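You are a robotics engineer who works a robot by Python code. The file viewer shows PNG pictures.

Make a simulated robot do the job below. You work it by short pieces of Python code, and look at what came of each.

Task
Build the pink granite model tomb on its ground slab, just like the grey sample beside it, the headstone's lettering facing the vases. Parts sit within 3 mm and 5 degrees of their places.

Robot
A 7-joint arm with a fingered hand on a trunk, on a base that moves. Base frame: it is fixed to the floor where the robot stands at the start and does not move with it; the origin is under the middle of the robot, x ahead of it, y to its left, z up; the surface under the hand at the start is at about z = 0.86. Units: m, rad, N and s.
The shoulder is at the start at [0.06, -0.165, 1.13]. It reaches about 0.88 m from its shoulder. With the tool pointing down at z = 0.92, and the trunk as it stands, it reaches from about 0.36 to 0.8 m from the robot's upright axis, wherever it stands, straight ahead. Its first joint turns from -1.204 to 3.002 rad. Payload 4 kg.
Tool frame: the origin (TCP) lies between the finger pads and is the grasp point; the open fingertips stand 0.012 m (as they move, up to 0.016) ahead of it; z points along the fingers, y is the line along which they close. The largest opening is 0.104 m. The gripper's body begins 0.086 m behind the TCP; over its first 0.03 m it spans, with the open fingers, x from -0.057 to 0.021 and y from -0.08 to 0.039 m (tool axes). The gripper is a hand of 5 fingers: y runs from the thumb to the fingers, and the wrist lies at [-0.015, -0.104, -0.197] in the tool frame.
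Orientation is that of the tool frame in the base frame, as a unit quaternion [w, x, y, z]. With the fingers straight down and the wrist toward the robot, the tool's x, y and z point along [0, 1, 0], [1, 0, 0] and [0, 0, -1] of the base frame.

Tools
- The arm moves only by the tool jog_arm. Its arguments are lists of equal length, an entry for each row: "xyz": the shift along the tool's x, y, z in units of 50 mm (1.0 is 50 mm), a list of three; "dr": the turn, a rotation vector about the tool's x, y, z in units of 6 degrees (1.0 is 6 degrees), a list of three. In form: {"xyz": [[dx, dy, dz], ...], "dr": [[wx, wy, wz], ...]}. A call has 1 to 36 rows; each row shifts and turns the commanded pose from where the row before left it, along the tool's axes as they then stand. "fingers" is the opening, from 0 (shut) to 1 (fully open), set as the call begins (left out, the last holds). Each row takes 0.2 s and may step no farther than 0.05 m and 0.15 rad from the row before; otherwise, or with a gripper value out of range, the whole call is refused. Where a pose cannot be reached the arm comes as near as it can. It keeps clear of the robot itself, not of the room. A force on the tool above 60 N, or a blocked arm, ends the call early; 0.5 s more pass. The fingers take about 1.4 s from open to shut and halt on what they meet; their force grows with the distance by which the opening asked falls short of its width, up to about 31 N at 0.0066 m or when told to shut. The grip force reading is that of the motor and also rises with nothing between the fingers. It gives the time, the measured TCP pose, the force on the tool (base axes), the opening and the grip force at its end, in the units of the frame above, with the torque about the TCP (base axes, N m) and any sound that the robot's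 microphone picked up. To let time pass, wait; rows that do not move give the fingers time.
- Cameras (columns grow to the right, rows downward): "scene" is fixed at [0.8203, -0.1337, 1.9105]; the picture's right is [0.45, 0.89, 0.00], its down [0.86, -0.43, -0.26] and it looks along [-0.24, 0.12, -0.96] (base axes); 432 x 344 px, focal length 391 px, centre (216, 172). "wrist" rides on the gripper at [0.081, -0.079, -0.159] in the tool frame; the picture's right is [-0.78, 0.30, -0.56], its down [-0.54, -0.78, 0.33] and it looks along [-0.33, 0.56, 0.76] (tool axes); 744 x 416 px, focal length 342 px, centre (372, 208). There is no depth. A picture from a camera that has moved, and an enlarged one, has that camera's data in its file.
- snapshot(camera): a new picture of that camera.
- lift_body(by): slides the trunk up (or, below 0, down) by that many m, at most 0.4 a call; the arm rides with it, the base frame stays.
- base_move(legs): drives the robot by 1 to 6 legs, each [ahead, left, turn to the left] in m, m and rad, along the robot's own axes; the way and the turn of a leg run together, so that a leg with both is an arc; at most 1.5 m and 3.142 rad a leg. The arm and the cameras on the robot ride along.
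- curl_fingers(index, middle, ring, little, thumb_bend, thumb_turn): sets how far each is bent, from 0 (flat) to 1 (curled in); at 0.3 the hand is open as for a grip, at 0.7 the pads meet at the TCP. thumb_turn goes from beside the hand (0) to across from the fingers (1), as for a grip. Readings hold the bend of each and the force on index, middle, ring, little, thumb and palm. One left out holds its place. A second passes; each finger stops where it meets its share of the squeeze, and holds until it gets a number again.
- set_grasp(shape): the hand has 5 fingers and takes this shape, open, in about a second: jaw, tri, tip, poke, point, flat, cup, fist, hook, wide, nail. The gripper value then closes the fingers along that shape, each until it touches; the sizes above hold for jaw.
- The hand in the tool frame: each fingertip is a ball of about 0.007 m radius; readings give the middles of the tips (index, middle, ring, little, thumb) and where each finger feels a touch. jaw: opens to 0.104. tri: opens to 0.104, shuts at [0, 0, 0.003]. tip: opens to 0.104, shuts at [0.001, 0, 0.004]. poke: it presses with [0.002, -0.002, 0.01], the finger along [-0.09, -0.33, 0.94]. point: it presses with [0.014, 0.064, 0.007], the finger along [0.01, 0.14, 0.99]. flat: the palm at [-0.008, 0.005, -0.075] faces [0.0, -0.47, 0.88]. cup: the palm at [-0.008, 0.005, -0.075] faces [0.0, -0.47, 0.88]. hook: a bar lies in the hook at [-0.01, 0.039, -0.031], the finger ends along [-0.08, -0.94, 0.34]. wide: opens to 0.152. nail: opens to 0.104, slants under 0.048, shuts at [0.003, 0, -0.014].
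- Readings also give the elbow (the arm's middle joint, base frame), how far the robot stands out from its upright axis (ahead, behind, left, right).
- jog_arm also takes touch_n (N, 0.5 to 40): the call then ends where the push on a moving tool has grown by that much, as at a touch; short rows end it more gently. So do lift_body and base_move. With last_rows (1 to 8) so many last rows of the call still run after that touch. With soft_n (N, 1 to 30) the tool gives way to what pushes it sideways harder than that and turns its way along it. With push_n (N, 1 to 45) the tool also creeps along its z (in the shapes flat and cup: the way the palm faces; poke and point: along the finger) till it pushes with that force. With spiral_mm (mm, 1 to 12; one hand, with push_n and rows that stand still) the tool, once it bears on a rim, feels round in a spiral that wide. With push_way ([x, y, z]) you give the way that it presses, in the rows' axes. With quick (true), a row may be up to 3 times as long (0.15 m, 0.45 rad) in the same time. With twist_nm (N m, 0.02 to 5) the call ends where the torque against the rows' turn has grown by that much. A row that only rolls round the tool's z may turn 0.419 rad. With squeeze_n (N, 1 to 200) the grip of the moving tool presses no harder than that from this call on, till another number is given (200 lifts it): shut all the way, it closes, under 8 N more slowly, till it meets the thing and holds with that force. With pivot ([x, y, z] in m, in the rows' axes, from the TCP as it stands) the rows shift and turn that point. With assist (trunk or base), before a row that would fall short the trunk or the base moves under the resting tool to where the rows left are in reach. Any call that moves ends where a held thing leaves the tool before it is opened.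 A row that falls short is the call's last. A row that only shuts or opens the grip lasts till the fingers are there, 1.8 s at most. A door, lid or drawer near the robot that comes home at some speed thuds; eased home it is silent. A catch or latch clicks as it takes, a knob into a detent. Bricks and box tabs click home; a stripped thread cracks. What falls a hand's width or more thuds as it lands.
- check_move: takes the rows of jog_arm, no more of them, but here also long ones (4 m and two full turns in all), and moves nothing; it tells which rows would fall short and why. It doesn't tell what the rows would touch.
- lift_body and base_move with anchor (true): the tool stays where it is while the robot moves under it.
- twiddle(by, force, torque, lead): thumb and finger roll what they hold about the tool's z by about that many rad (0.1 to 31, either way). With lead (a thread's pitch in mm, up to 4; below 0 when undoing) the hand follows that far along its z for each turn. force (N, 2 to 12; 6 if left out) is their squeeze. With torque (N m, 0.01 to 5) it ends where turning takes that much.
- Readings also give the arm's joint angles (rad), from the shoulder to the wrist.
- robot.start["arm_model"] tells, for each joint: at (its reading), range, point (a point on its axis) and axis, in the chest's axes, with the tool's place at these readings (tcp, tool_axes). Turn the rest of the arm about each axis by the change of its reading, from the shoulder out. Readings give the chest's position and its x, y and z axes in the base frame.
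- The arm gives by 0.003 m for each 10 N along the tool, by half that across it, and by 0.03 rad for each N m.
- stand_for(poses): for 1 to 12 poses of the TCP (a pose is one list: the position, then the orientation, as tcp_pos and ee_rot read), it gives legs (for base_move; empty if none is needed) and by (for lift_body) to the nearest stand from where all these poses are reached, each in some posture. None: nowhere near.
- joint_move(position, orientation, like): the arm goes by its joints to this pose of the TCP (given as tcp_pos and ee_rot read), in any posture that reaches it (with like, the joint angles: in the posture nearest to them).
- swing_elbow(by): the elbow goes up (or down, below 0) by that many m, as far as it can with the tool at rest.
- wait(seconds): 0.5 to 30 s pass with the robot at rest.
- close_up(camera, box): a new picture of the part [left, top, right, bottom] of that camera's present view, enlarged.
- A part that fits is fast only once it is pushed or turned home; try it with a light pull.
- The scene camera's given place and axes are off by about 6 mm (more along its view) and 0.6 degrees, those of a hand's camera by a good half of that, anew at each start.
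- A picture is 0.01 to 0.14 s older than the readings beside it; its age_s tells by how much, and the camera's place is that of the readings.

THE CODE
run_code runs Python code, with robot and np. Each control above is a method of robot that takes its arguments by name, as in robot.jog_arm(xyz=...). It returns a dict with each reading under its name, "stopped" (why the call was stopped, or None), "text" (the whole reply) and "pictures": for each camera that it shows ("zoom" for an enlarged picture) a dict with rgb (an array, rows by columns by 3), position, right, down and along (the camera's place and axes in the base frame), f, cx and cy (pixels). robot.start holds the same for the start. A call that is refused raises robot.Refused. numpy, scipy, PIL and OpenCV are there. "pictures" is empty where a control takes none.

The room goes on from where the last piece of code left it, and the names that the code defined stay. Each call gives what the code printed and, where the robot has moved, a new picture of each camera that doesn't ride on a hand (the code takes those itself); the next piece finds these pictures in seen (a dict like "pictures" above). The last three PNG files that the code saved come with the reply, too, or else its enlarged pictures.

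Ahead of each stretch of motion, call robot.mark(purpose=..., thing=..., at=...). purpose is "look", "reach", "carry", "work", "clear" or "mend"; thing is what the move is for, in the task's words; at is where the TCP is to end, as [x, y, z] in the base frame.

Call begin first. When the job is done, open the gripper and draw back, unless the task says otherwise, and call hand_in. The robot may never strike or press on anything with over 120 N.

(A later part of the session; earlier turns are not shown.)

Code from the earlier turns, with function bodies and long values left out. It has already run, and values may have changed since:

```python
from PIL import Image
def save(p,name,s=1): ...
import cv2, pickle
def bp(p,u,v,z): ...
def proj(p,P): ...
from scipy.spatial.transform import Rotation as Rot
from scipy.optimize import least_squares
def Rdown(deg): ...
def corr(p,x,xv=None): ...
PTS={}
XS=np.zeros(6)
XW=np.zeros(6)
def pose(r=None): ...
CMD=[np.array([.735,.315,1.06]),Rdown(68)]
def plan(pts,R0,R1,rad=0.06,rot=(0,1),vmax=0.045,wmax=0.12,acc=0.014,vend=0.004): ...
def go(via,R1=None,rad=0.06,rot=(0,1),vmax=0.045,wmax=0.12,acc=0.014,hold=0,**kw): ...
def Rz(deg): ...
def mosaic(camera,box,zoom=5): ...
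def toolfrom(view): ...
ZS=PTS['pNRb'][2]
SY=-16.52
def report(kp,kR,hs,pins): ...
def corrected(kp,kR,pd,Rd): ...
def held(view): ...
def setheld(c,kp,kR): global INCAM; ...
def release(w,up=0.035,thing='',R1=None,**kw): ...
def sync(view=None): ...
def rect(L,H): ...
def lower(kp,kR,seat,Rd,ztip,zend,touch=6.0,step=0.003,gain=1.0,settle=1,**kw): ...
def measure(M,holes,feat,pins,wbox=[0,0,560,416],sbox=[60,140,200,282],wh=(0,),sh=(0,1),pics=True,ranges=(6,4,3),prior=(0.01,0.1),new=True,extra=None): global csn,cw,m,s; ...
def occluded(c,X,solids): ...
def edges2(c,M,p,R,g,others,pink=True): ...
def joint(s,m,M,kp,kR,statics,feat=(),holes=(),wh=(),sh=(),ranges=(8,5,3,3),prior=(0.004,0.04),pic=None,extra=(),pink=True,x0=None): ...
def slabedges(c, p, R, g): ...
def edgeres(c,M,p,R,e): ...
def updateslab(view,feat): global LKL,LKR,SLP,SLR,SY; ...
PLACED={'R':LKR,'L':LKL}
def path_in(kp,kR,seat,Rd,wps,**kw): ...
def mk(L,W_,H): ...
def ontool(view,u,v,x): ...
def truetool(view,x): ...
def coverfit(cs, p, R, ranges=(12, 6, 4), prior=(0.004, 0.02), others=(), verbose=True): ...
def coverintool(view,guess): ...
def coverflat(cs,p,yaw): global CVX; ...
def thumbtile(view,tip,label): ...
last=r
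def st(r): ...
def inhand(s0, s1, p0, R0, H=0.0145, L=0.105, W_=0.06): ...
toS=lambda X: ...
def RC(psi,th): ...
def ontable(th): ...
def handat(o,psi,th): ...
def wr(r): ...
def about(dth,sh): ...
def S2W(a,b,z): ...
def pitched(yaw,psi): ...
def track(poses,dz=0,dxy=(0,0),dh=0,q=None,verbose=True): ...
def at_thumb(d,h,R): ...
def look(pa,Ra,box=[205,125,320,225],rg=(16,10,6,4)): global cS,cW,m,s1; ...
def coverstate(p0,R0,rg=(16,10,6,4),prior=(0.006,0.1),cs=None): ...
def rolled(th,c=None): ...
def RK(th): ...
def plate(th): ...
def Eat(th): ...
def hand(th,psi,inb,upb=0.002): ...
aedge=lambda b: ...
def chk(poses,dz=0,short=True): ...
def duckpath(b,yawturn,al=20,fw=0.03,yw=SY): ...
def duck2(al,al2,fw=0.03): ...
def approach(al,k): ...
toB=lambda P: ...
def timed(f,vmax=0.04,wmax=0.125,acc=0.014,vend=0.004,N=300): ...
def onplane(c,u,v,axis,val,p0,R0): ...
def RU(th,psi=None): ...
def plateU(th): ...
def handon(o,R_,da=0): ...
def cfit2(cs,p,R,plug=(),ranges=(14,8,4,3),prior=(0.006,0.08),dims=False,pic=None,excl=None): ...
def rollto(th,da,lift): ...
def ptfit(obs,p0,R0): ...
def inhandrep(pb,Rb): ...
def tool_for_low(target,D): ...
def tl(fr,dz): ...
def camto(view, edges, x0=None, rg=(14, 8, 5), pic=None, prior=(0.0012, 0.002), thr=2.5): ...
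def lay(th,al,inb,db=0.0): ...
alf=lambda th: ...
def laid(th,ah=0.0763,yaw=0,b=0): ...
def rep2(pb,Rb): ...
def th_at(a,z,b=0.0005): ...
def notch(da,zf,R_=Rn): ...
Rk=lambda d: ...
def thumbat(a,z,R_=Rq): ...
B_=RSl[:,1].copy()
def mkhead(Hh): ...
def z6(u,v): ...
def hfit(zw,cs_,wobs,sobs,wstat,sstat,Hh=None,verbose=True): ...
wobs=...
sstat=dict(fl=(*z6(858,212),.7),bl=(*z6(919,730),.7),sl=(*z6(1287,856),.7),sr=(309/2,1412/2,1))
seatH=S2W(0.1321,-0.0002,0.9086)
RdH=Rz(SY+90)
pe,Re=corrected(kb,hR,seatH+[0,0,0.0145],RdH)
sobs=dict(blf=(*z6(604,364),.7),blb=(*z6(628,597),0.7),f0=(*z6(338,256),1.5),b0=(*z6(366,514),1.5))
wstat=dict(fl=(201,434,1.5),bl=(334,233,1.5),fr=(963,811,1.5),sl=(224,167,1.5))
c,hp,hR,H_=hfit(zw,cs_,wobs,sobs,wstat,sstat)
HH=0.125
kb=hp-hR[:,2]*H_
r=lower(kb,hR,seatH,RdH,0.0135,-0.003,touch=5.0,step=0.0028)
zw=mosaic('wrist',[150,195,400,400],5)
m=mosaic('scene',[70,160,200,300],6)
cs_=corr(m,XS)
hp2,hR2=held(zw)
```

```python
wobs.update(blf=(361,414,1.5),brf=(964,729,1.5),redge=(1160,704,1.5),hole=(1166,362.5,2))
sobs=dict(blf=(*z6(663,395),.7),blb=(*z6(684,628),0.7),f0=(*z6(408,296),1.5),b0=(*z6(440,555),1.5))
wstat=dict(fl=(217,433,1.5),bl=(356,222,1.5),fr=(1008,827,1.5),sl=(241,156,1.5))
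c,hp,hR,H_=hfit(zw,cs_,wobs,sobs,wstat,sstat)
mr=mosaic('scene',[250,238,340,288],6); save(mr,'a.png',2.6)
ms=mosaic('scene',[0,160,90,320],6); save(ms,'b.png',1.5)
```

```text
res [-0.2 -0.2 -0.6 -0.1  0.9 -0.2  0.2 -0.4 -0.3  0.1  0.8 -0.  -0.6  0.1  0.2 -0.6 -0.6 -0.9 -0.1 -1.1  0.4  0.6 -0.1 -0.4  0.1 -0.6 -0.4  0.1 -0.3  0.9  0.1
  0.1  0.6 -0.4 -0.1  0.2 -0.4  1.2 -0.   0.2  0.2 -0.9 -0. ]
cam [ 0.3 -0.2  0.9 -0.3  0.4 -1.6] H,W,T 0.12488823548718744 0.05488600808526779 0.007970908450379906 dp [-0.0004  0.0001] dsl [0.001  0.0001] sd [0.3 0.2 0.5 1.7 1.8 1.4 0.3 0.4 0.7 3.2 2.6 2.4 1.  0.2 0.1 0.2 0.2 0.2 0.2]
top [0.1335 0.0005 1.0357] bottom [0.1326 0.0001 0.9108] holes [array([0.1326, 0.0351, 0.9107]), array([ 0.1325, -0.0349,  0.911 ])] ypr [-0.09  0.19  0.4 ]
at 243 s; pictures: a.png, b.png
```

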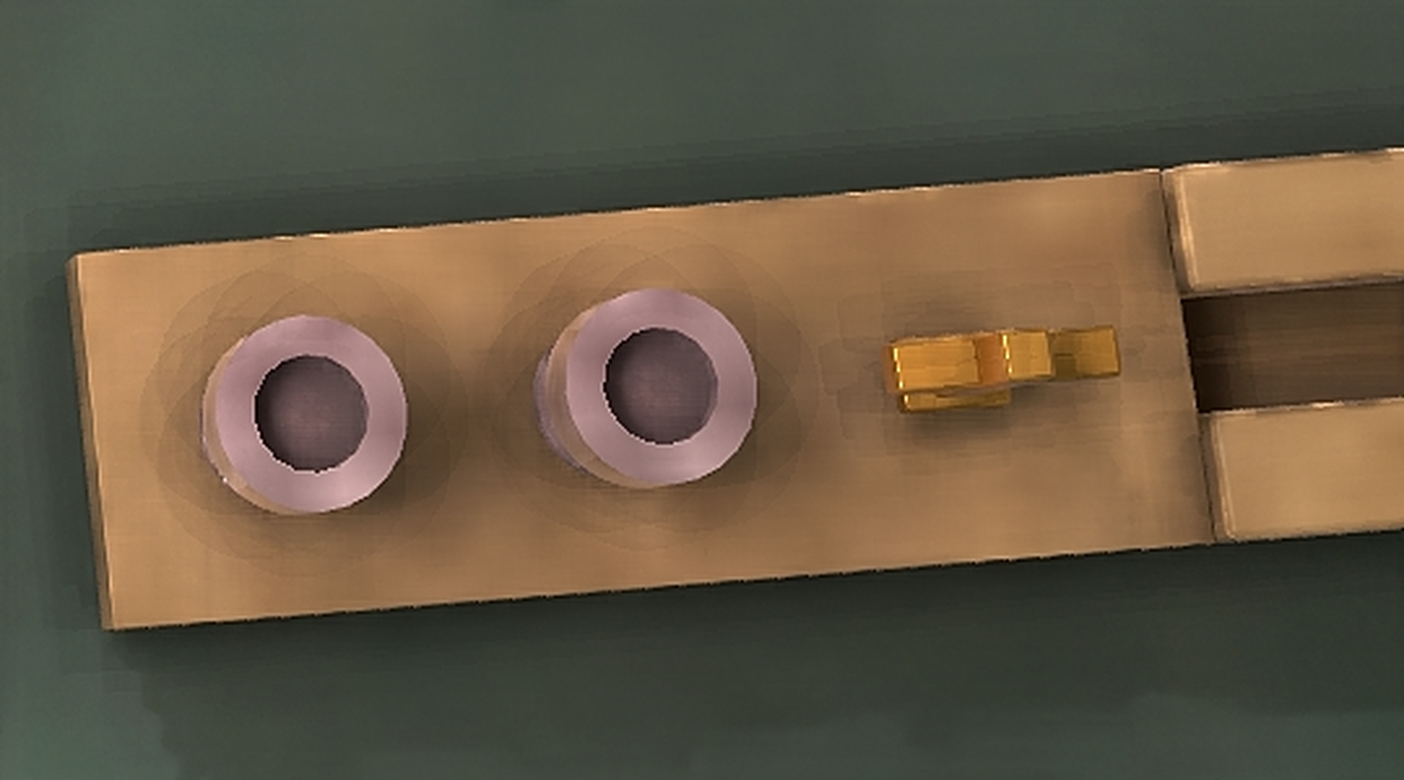

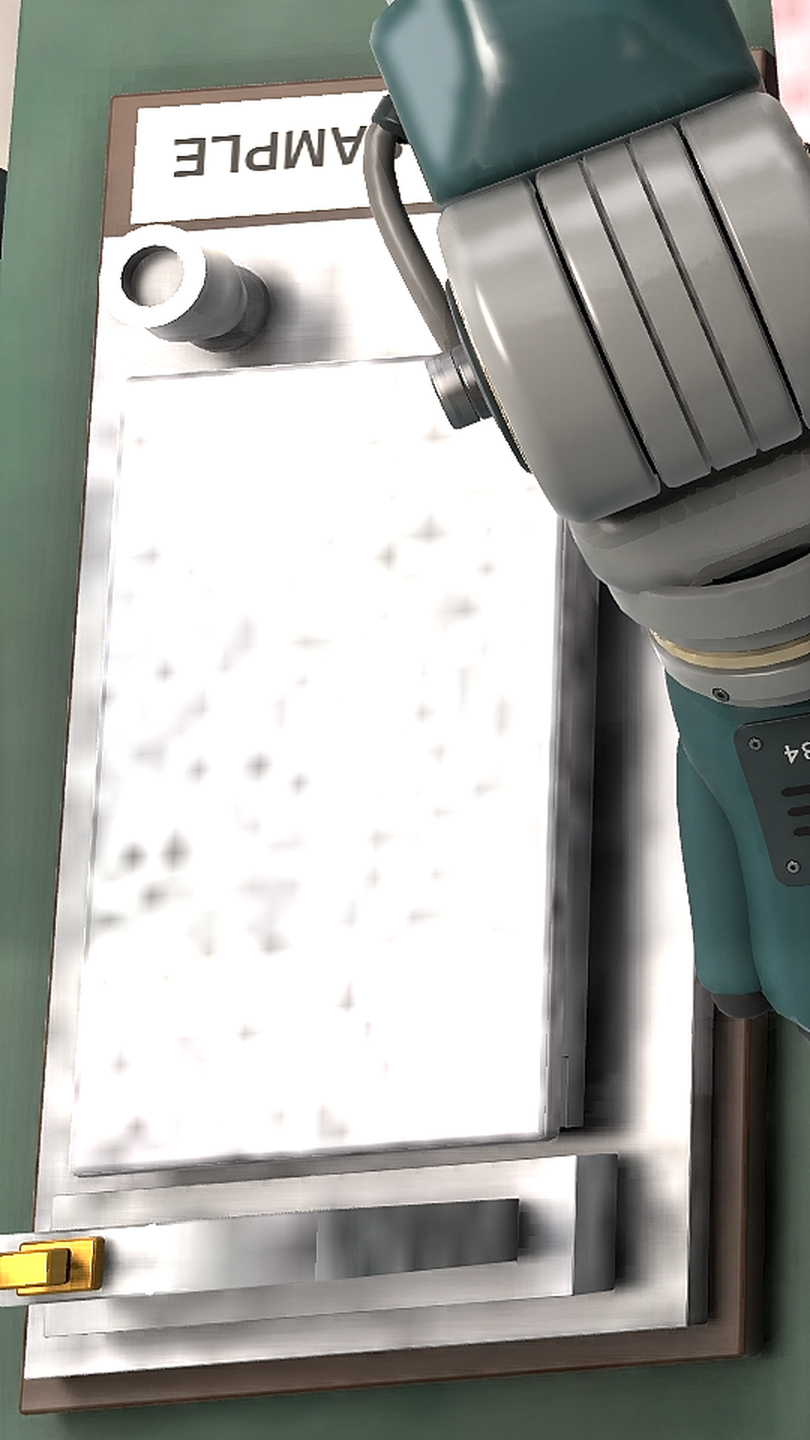

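```python
print(last['fingertips'], last.get('chest'))
cr=corr(mr,XS)
def circ_edges(view,c,X,rad,ang=None,g=6,sm=1.0,nrm=None):
    im=cv2.GaussianBlur(view['rgb'].astype(np.float32),(0,0),sm); out=[]
    for t in (np.radians(np.arange(0,360,8)) if ang is None else np.radians(ang)):
        e=np.array([np.cos(t),np.sin(t),0]); uv=proj(c,X+rad*e); tv=proj(c,X+rad*np.array([np.cos(t+.01),np.sin(t+.01),0]))-uv; tv/=np.linalg.norm(tv); n=np.array([-tv[1],tv[0]])
        tt=np.arange(-g-2,g+2.01,0.25); Q=uv+tt[None,:,None]*n+np.arange(-2,3,1)[:,None,None]*tv
        if Q.min()<1 or Q[...,0].max()>im.shape[1]-2 or Q[...,1].max()>im.shape[0]-2: continue
        pr=cv2.remap(im,Q[...,0].astype(np.float32),Q[...,1].astype(np.float32),cv2.INTER_LINEAR).mean(0); gg=np.linalg.norm(np.gradient(pr,0.25,axis=0),axis=1)
        k=np.argmax(gg[8:-8])+8
        if gg[k]>3 and 8<k<len(tt)-9: out.append((t,*(uv+n*tt[k]),*n))
    return np.array(out)
def circfit(views,X,rad,fixz=False,fixr=False,gs=(8,4,3),ang=None):
    X=X.copy(); X0=X.copy(); r0=rad
    for g in gs:
        E=[(c,circ_edges(c,c,X,rad,ang,g*c['f']/((X-c['position'])@c['along'])/2300)) for c in views]
        def f(x):
            res=[[(x[2]-X0[2])/(1e-5 if fixz else 0.01),(x[3]-r0)/(1e-5 if fixr else 0.003)]]
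            for c,e in E:
                if len(e): res.append(((proj(c,x[:3]+x[3]*np.c_[np.cos(e[:,0]),np.sin(e[:,0]),0*e[:,0]])-e[:,1:3])*e[:,3:5]).sum(1)/0.7)
            return np.concatenate(res)
        s=least_squares(f,np.r_[X,rad],x_scale=0.001,loss='cauchy'); X,rad=s.x[:3],s.x[3]
    print('circle',X.round(4),round(rad,4),[len(e) for c,e in E],'mad',np.median(abs(s.fun[2:])).round(2))
    return X,rad
for n in('v1','v2'):
    X,rad=circfit([cr],PTS[n],0.0095,fixz=True); circfit([cr],X,0.0157,fixz=True,gs=(3,2))
for yaw in (SY-90,SY-80):
    for n in('vh1','vh2'):
        print(yaw,n); chk([(np.r_[PTS[n][:2],0.96],Rdown(yaw)),(np.r_[PTS[n][:2],0.915],Rdown(yaw))])
```

```text
[[0.0094, 0.0099, 0.0041], [-0.0089, 0.0102, 0.0039], [-0.0255, -0.0036, -0.0646], [-0.0374, -0.0067, -0.07], [-0.0008, -0.0141, 0.0036]] None
circle [ 0.8364 -0.0025  0.9264] 0.0088 [45] mad 0.18
circle [ 0.8364 -0.0025  0.9264] 0.0149 [41] mad 0.23
circle [0.8572 0.0484 0.9264] 0.0088 [45] mad 0.07
circle [0.8572 0.0485 0.9264] 0.0149 [43] mad 0.12
-106.85723748750235 vh1
2 every row is in reach
-106.85723748750235 vh2
2 every row is in reach
-96.85723748750235 vh1
2 every row is in reach
-96.85723748750235 vh2
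2 every row is in reach
at 243 s; pictures: scene
```

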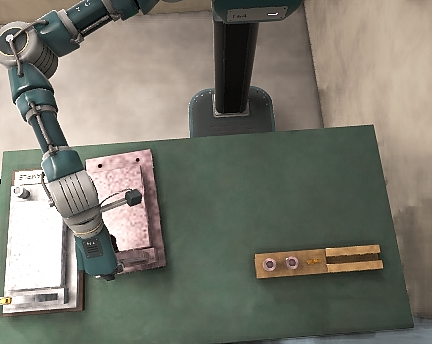

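```python
sync()
p0=CMD[0].copy()
robot.mark(purpose='clear',thing='headstone',at=(p0+[0,0,0.045]).tolist())
YV=-25.0
hov=np.r_[PTS['v1'][:2],0.957]
seq=[(p0.copy(),CMD[1].copy())]+plan([p0,p0+[0,0,0.065],np.r_[hov[:2],1.02],hov],CMD[1],Rdown(YV),0.035,(0.2,0.9),0.045,0.12,0.014)
# split where the hand is clear of the headstone
print(len(seq),[np.round(q[0]-p0,3).tolist() for q in seq[:7]])
```

```text
14 [[0.0, 0.0, 0.0], [0.0, 0.0, 0.011], [0.0, 0.0, 0.035], [0.011, 0.021, 0.06], [0.032, 0.06, 0.053], [0.053, 0.099, 0.045], [0.074, 0.138, 0.038]]
at 243 s; pictures: none, as the robot has not moved
```

```python
r=release(0.5,0.042,'headstone')
zw=mosaic('wrist',[150,215,400,416],5); m=mosaic('scene',[70,160,200,300],6); cs_=corr(m,XS)
save(zw,'a.png'); Image.fromarray(m['rgb'][490:660,360:600]).resize((1440,1020),Image.BICUBIC).save('b.png')
```

```text
tcp_pos [0.6706, -0.312, 1.06]; ee_rot [0.005, 0.8, 0.6, 0.003]; contact_force [0.2, -1.2, -1.0]; torque [0.02, 0.03, -0.01]; gripper_width 0.0519; grip_force 0.0; joint angles [1.4, 1.141, -1.288, 1.578, 1.281, -1.073, 0.349]; elbow [0.2456, -0.2796, 1.22]; stopped None; 
rows 4 t 246.5 err mm [0.4 2.  1.4] mrad [-0.7  0.2 -0.5] mean None
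at 247 s; pictures: scene, a.png, b.png
```

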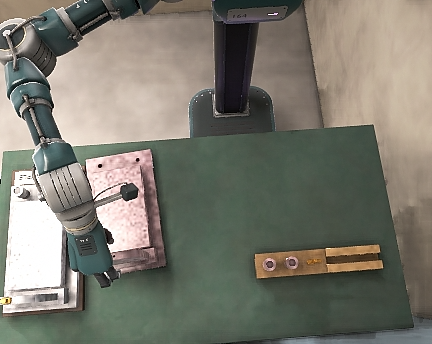

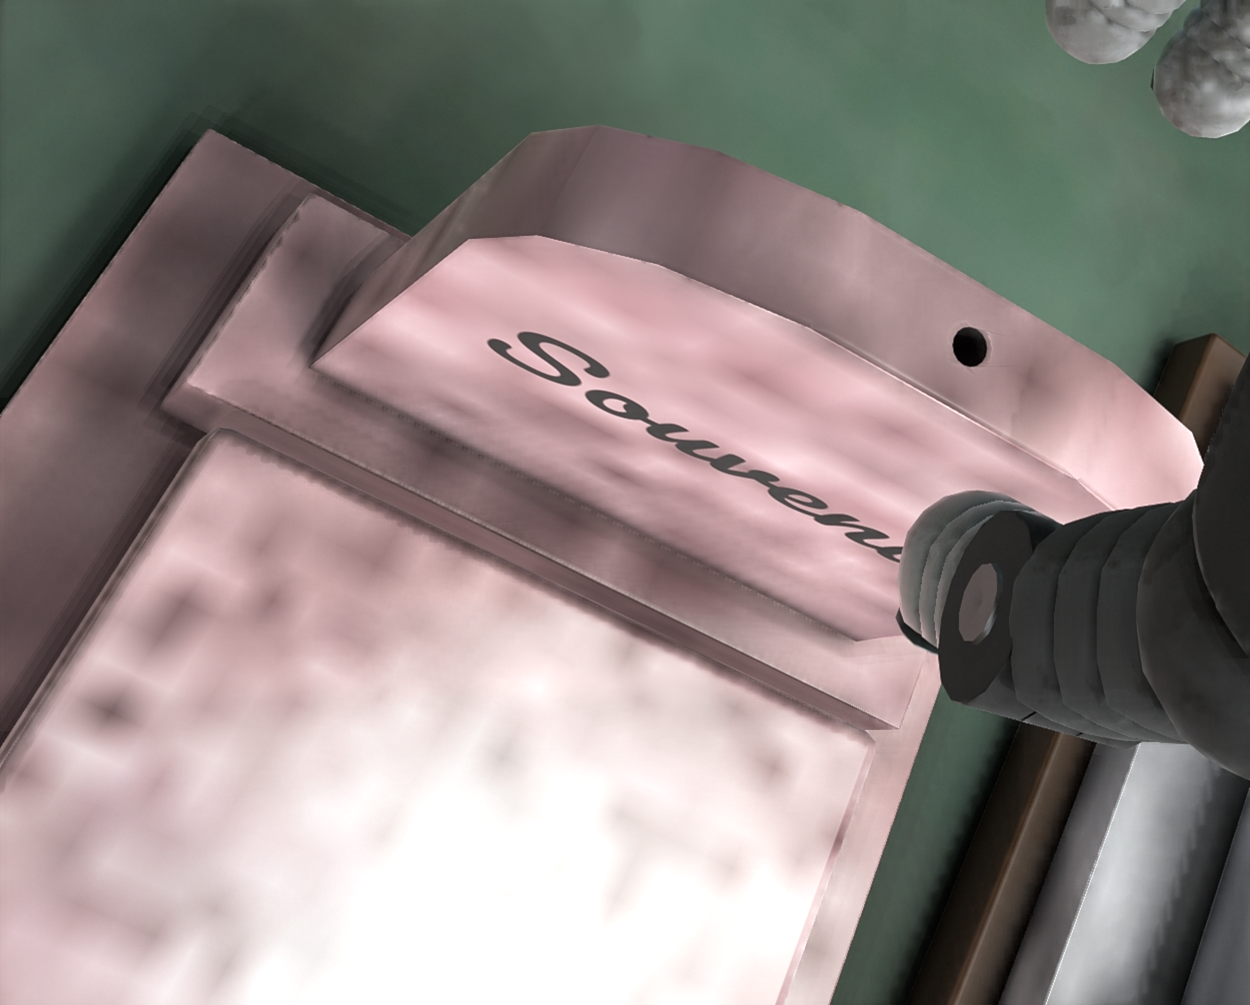

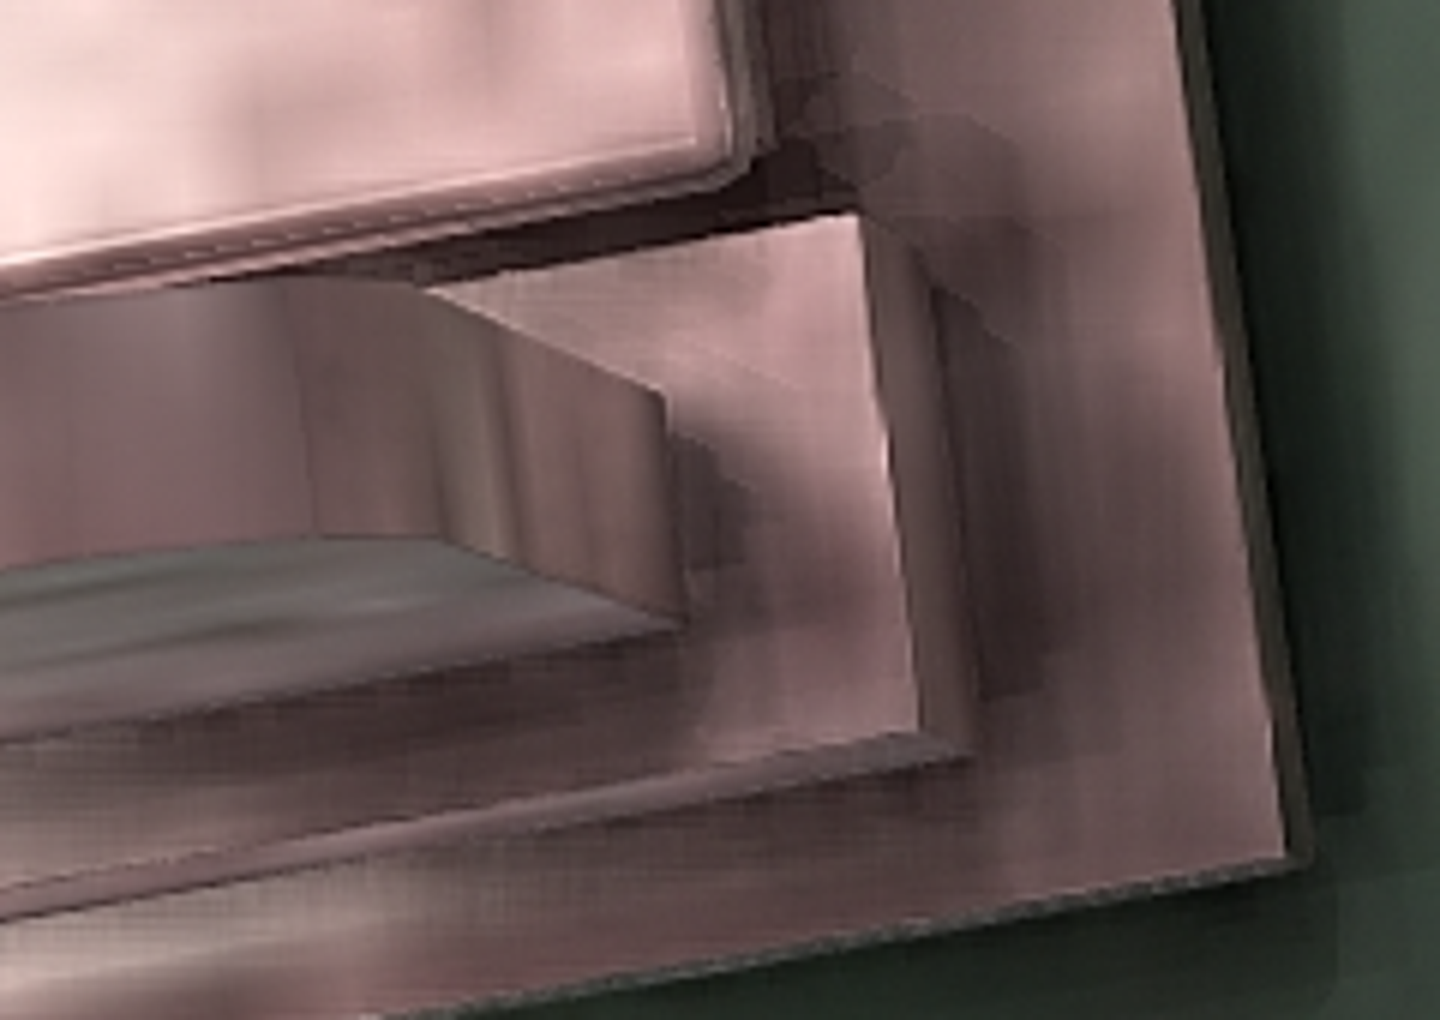

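```python
wobs=dict(f0=(468,239,3),f1=(538,236,3),f2=(657,264,3),b0=(530,133,3),b1=(598,125,3),b2=(718,151,3),blf=(313,364,1.5),brf=(860,640,1.5),hole=(970,346.5,1.5))
sobs=dict(blf=(*z6(663,395),.7),blb=(*z6(684,628),0.7),f0=(*z6(408,283),1.5),b0=(*z6(440,539),1.5))
wstat=dict(fl=(186,382,1.5),bl=(313,193,1.5),fr=(898,728,1.5),sl=(210,128,1.5))
c,hp,hR,H_=hfit(zw,cs_,wobs,sobs,wstat,sstat)
def tri2(c1,uv1,c2,uv2):
    s=least_squares(lambda X: np.r_[proj(c1,X)-uv1,(proj(c2,X)-uv2)*2],S2W(.13,.06,.9),x_scale=.001); return np.round(toS(s.x),4),s.fun.round(1)
for nm,a,b in[('plinth fl',(186,382),z6(858,212)),('plinth bl',(313,193),z6(919,730)),('head fl',(313,364),z6(663,395)),('slab',(210,128),z6(1287,856))]: print(nm,*tri2(c,np.array(a),cs_,np.array(b)))
HEAD=(hp.copy(),hR.copy(),H_); zwH=zw
```

```text
res [ 0.  -0.4 -0.4 -0.3  0.7  0.2  0.5 -0.5  0.5 -0.1  0.  -0.1 -0.6  0.2  0.2 -0.2 -0.8  0.3 -1.   0.4  0.5 -0.2  0.  -0.1 -0.3 -0.4  0.   0.4 -0.4 -0.5  1.1
  0.3 -0.3 -0.2 -0.2 -0.2  0.8  0.3  0.2  0.1 -0.9 -0.1]
cam [0.5 2.2 1.8 0.5 0.4 0.8] H,W,T 0.12448533257142853 0.05497645087994889 0.00795742388485163 dp [-0.0003 -0.0001] dsl [0.001  0.0001] sd [0.3 0.3 0.6 1.7 1.8 1.4 0.3 0.4 0.9 3.4 2.6 3.  1.2 0.2 0.1 0.2 0.2 0.2 0.2]
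top [0.1322 0.0008 1.0355] bottom [0.1325 0.0001 0.9111] holes [array([0.1326, 0.0351, 0.9109]), array([ 0.1325, -0.0349,  0.9113])] ypr [-0.12  0.33 -0.17]
plinth fl [0.1143 0.07   0.9086] [-0. -0. -0.  0.]
plinth bl [0.1501 0.0698 0.9088] [ 0.1  0.   0.1 -0.1]
head fl [0.1247 0.0551 0.911 ] [-0.9 -0.3 -1.2  0.4]
slab [0.161  0.09   0.8786] [-0.1 -0.  -0.1  0.1]
at 247 s; pictures: none, as the robot has not moved
```

```python
z1=mosaic('wrist',[175,245,245,310],6); z2=mosaic('wrist',[300,320,350,370],6)
def ov(z,xv,name,k):
    cc=corr(z,XW,xv); I=cv2.resize(z['rgb'],None,fx=k,fy=k,interpolation=cv2.INTER_CUBIC)
    I=np.clip((I.astype(float)-I.min())*255/(I.max()-I.min()),0,255).astype(np.uint8)
    return I,cc
xv=np.array([0.5,2.2,1.8,0.5,0.4,0.8])/1000
I1,c1=ov(z1,xv,'a',3); I2,c2=ov(z2,xv,'b',4)
for I,cc,k in((I1,c1,3),(I2,c2,4)):
    for X,col in [((0.1245,0.055,.9086),(0,255,0)),((0.1245,-0.055,.9086),(0,255,0)),((0.1405,0.055,.9086),(0,255,0)),((0.1142,0.0699,.9086),(0,255,255)),((0.1142,-0.0701,.9086),(0,255,255)),((0.1502,0.0699,.9086),(0,255,255))]:
        q=(proj(cc,S2W(*X))+0.5)*k-0.5; cv2.circle(I,tuple(np.round(q).astype(int)),3,col,-1)
Image.fromarray(I1).save('a.png'); Image.fromarray(I2).save('b.png')
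```

```text
at 247 s; pictures: a.png, b.png
```

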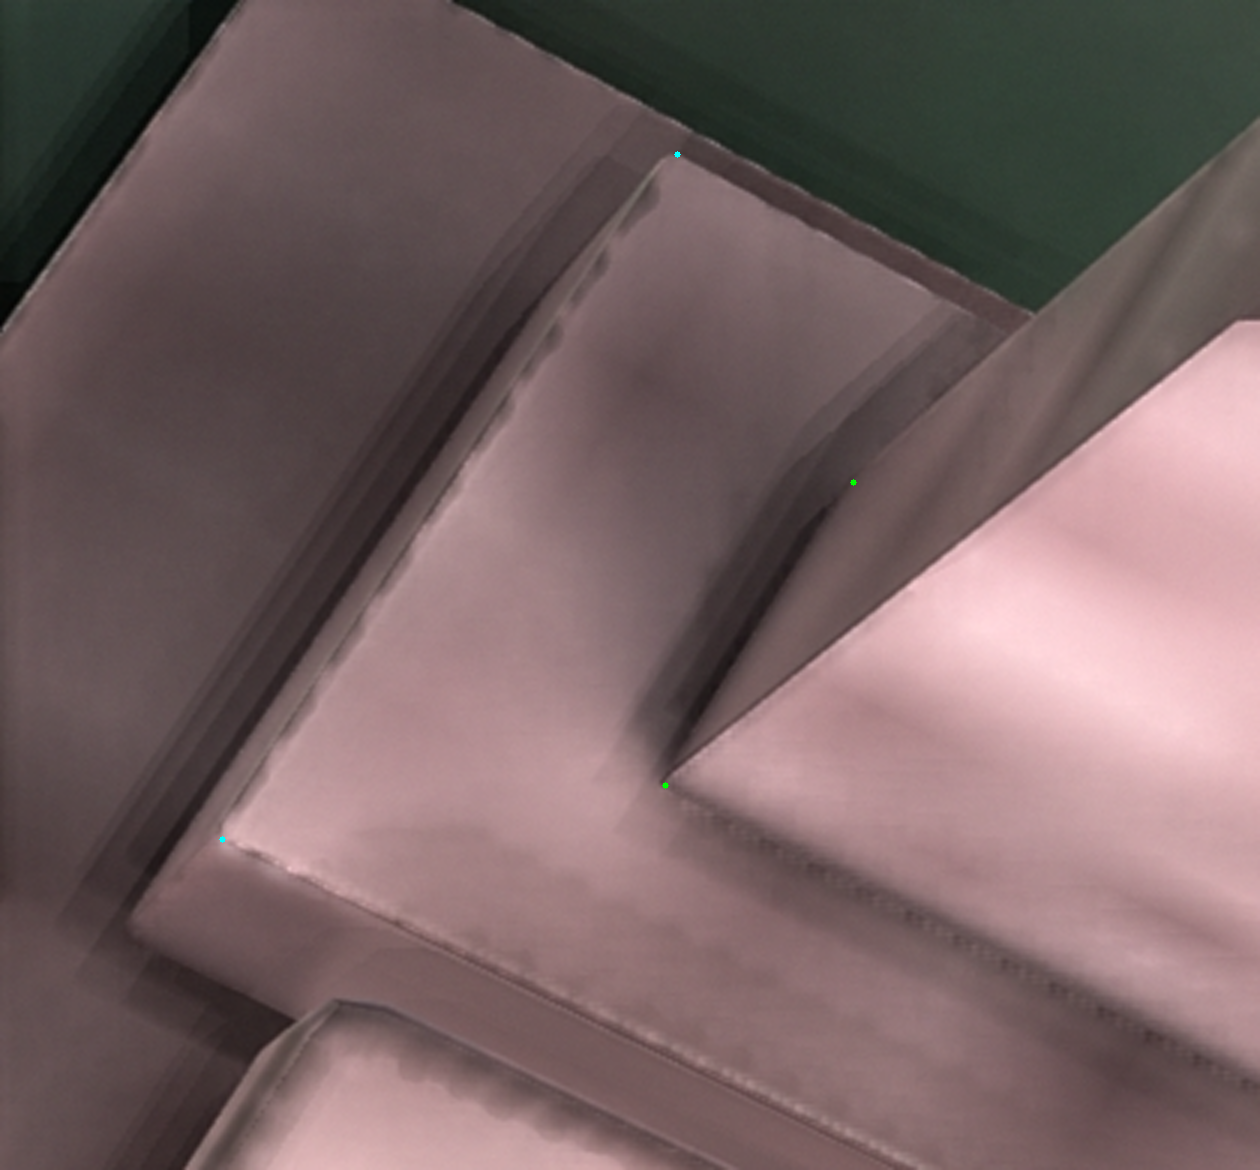

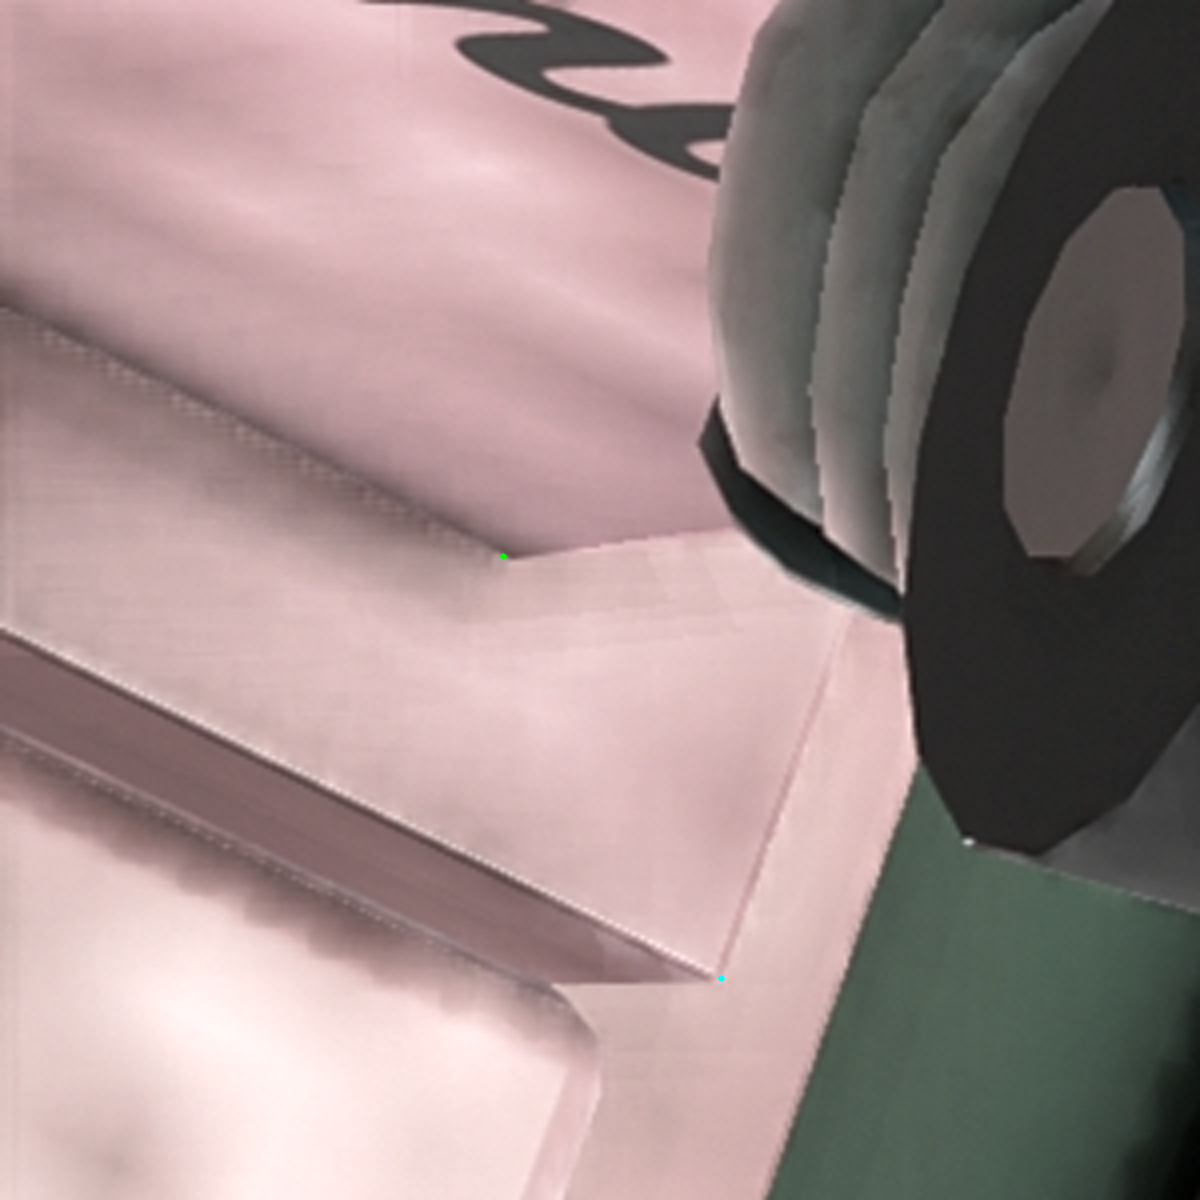

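```python
PLACED['S']=(mkhead(0.1265),S2W(0.1323,0.0005,1.0351),Rz(SY+90-0.1))
sync()
hov=np.r_[PTS['v1'][:2],0.955]
robot.mark(purpose='reach',thing='vase',at=[hov[0],hov[1],0.921])
p0=CMD[0].copy()
r=go([p0+B_*0.10+[0,0,0.002],np.r_[hov[:2]-0.01*B_[:2],1.01],hov],Rdown(YV),rad=0.06,rot=(0.1,0.9))
zv=mosaic('wrist',[240,190,440,400],5); save(zv,'a.png')
```

```text
tcp_pos [0.8371, -0.0077, 0.9532]; ee_rot [0.001, 0.844, 0.536, 0.003]; contact_force [0.3, 0.2, -0.3]; torque [-0.01, -0.02, 0.04]; gripper_width 0.0519; grip_force 0.1; joint angles [1.326, 0.358, -1.471, 1.435, 0.74, -1.279, 1.206]; elbow [0.4696, -0.1547, 1.1668]; stopped None; 
rows 12 t 249.3 err mm [ 0.7 -5.2 -1.8] mrad [ 1.5 -6.1 -2.8] mean None
at 249 s; pictures: scene, a.png
```

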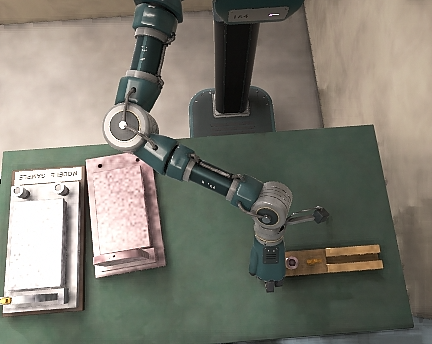

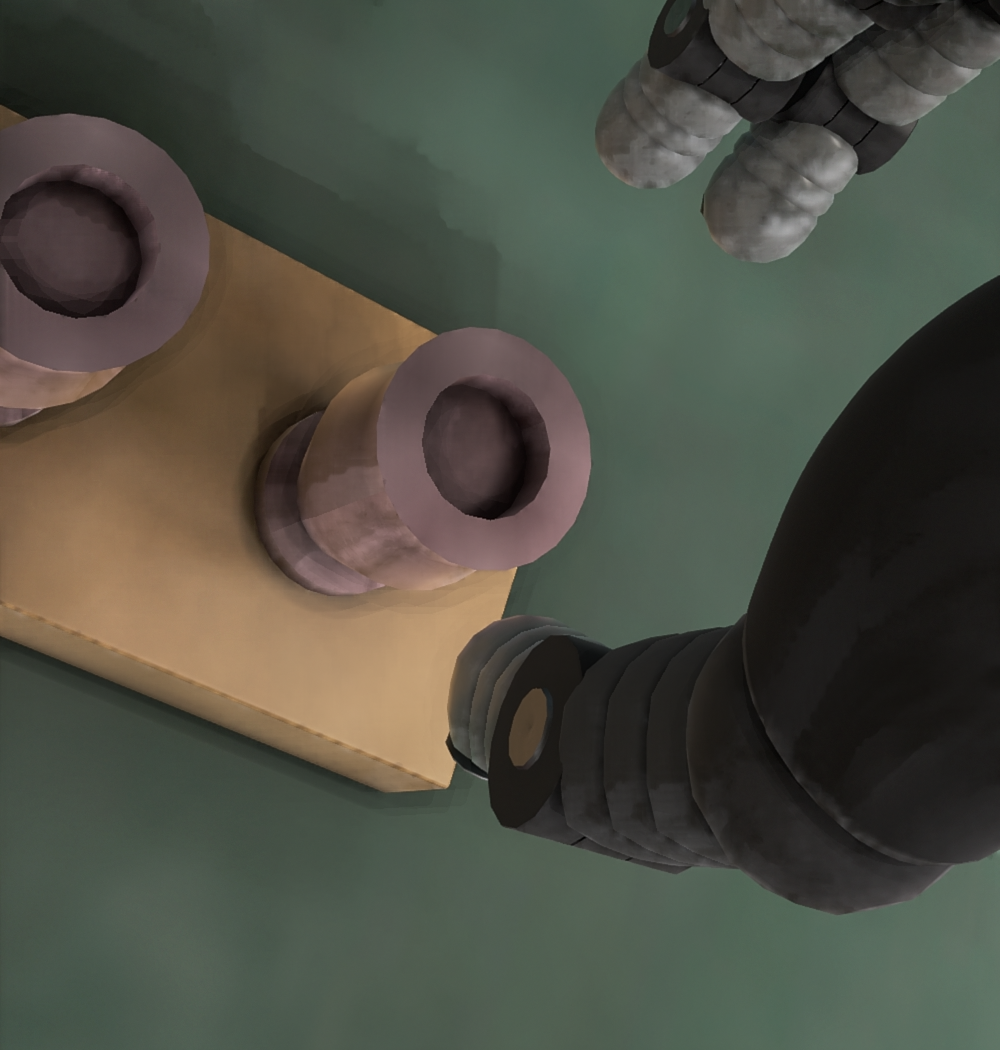

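```python
cv_=corr(zv,XW)
X,rad=circfit([cv_],PTS['v1'],0.0149,fixr=True,gs=(20,8,4,3)); Xi,ri=circfit([cv_],X,0.0089,fixz=True,gs=(6,3))
X2,rad2=circfit([cv_,cr],X,0.0149,gs=(6,4,3))
print(pose()[0],toolfrom(zv)[0])
mt=mosaic('scene',[78,140,178,290],6); ct=corr(mt,XS)
for n in('vh1','vh2'):
    Xh,rh=circfit([ct],PTS[n],0.0055,fixz=True,gs=(25,12,10)); print(n,np.round(toS(Xh),4),np.round(toS(PTS[n]),4))
Xh,rh=circfit([ct],PLACED['S'][1],0.0026,fixz=True,gs=(15,10,10)); print(np.round(toS(Xh),4))
save(mt,'a.png',1.6)
zc=mosaic('wrist',[100,130,290,290],6); save(zc,'b.png')
```

```text
circle [ 0.8357 -0.003   0.9269] 0.0149 [45] mad 0.48
circle [ 0.8357 -0.0029  0.9269] 0.0088 [42] mad 0.49
circle [ 0.8362 -0.0043  0.9245] 0.0151 [45, 34] mad 0.53
[ 0.8371 -0.0077  0.9532] [ 0.8356 -0.0067  0.9535]
circle [ 0.3969 -0.2868  0.8786] 0.0058 [45] mad 0.15
vh1 [-0.1336 -0.0525  0.8786] [-0.1349 -0.0522  0.8786]
circle [ 0.4269 -0.1873  0.8785] 0.0056 [45] mad 0.35
vh2 [-0.1337  0.0515  0.8785] [-0.1349  0.0516  0.8785]
circle [ 0.6668 -0.3134  1.0351] 0.0023 [40] mad 0.12
[0.1324 0.0004 1.0351]
at 249 s; pictures: a.png, b.png
```

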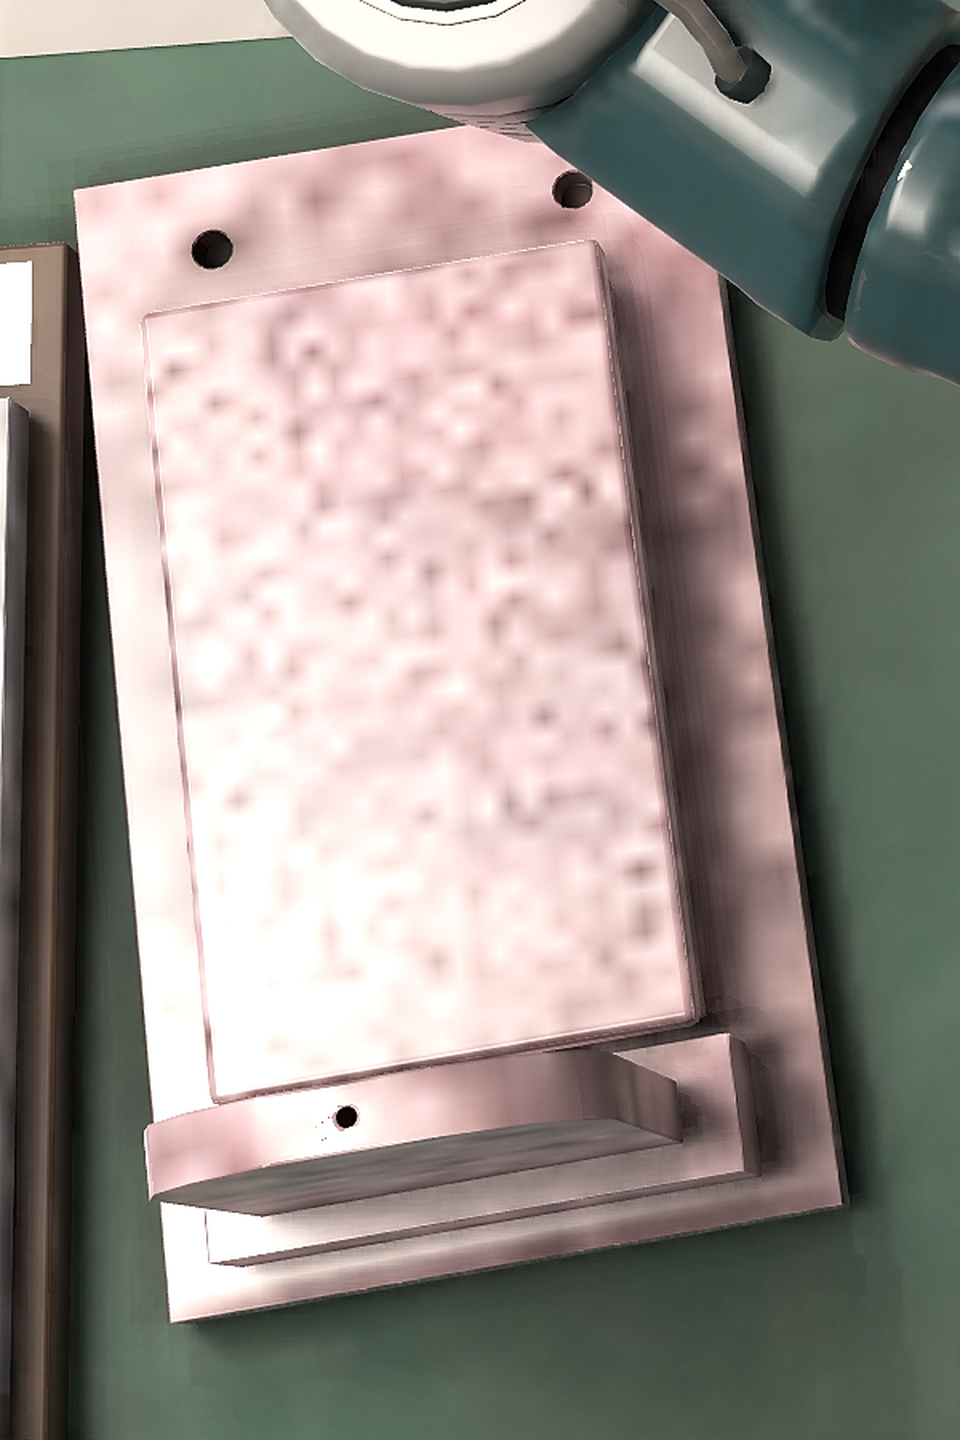

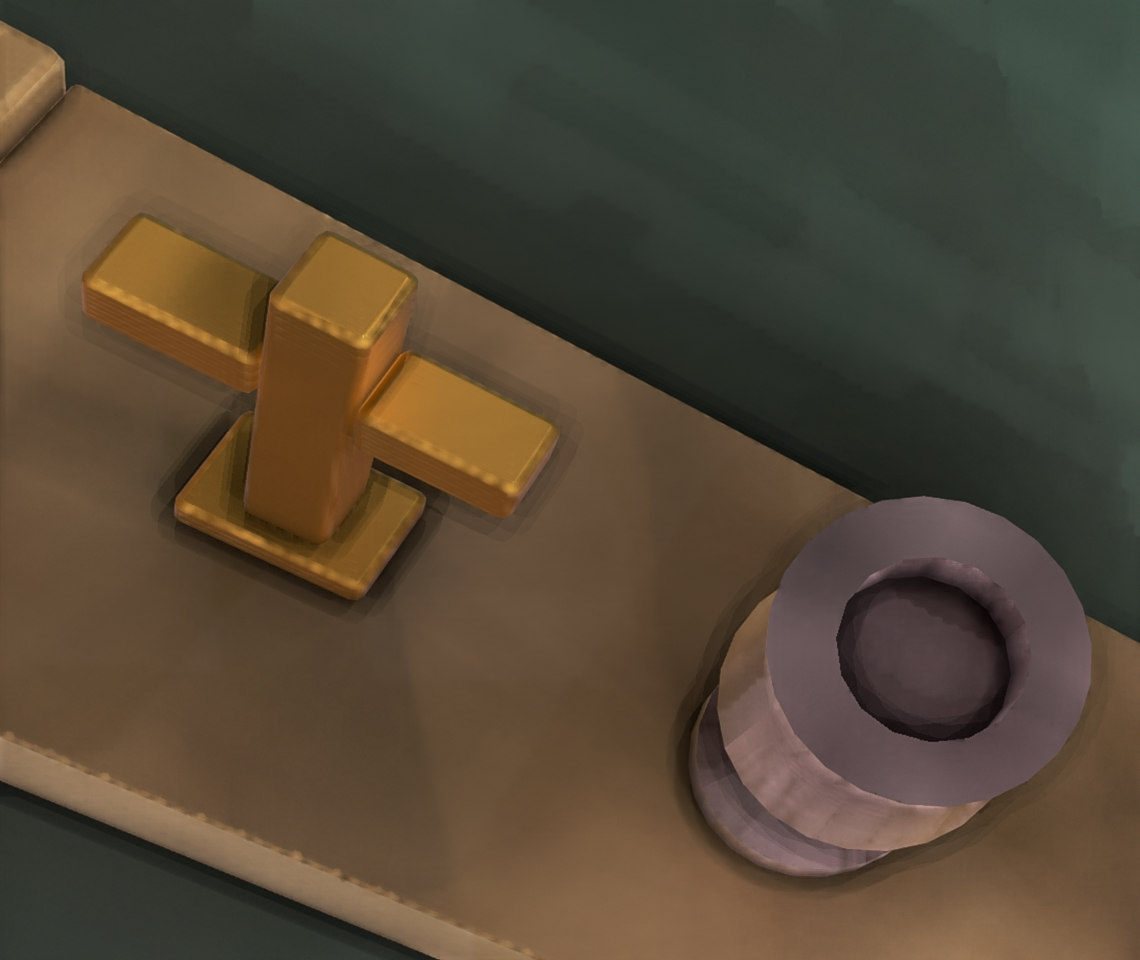

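```python
for n,X_ in (('vh1',(-0.1336,-0.0525,ZS)),('vh2',(-0.1337,0.0515,ZS))): PTS[n]=S2W(*X_)
PTS['top']=S2W(0.1324,0.0004,1.0351)
VX=X.copy()
def arcfit(c,X,pix,r0):
    def f(x):
        return np.r_[[np.linalg.norm(bp(c,u,v,X[2]-x[0])[:2]-X[:2])-x[1] for u,v in pix],(x[1]-r0)*0.05]*1000
    s=least_squares(f,[0.02,r0],x_scale=.001); print(s.x.round(4),s.fun.round(2)); return s.x
arcfit(cv_,VX,[(299,495),(305,458),(308,532),(335,565),(380,586),(420,590),(450,583),(320,415)],0.015)
arcfit(cv_,VX,[(256,495),(262,462),(262,530),(285,570),(320,592),(350,595),(285,430)],0.014)
I=zv['rgb'][300:650,220:620]; Image.fromarray(I).resize((1400,1225),Image.BICUBIC).save('a.png')
```

```text
[0.0232 0.0148] [ 0.27 -0.6   0.6   0.26 -0.32 -0.08  0.39 -0.52 -0.01]
[0.0421 0.0132] [ 0.05  0.17 -0.14 -0.02  0.03 -0.05 -0.05 -0.04]
at 249 s; pictures: a.png
```

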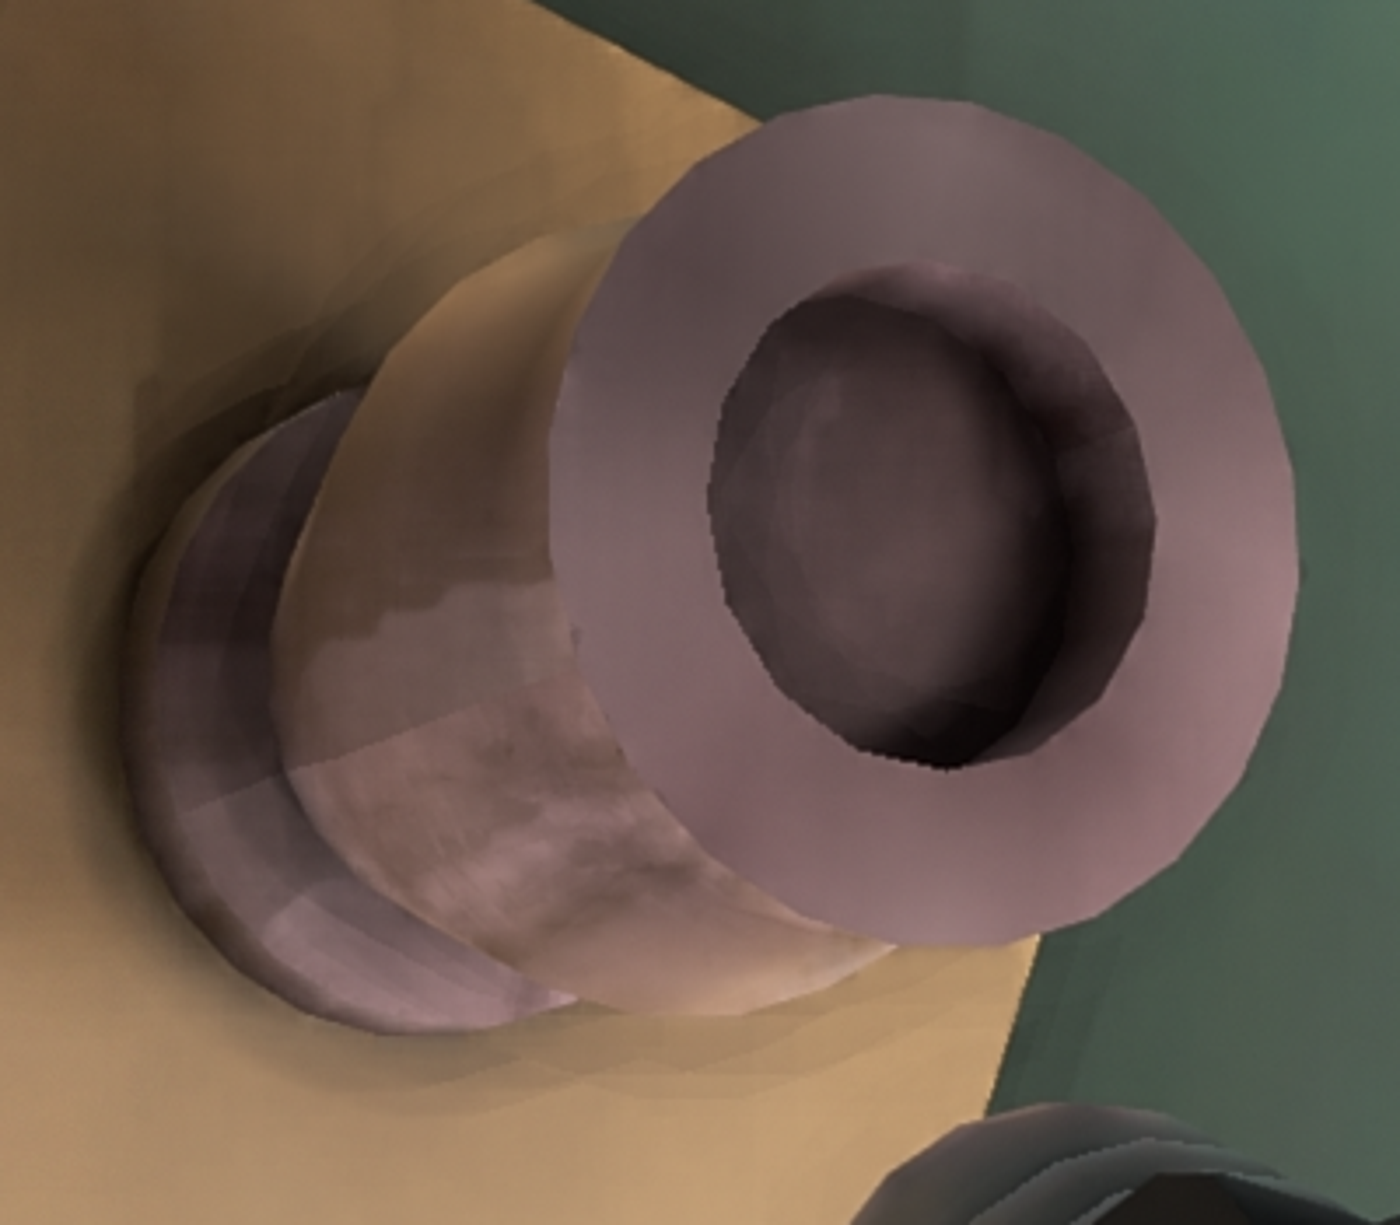

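```python
z=mosaic('scene',[5,175,77,232],6); Image.fromarray(z['rgb'][:200]).resize((432*3,600),Image.BICUBIC).save('a.png')
w=mosaic('wrist',[0,0,744,416],2); save(w,'b.png')
```

```text
at 249 s; pictures: a.png, b.png
```

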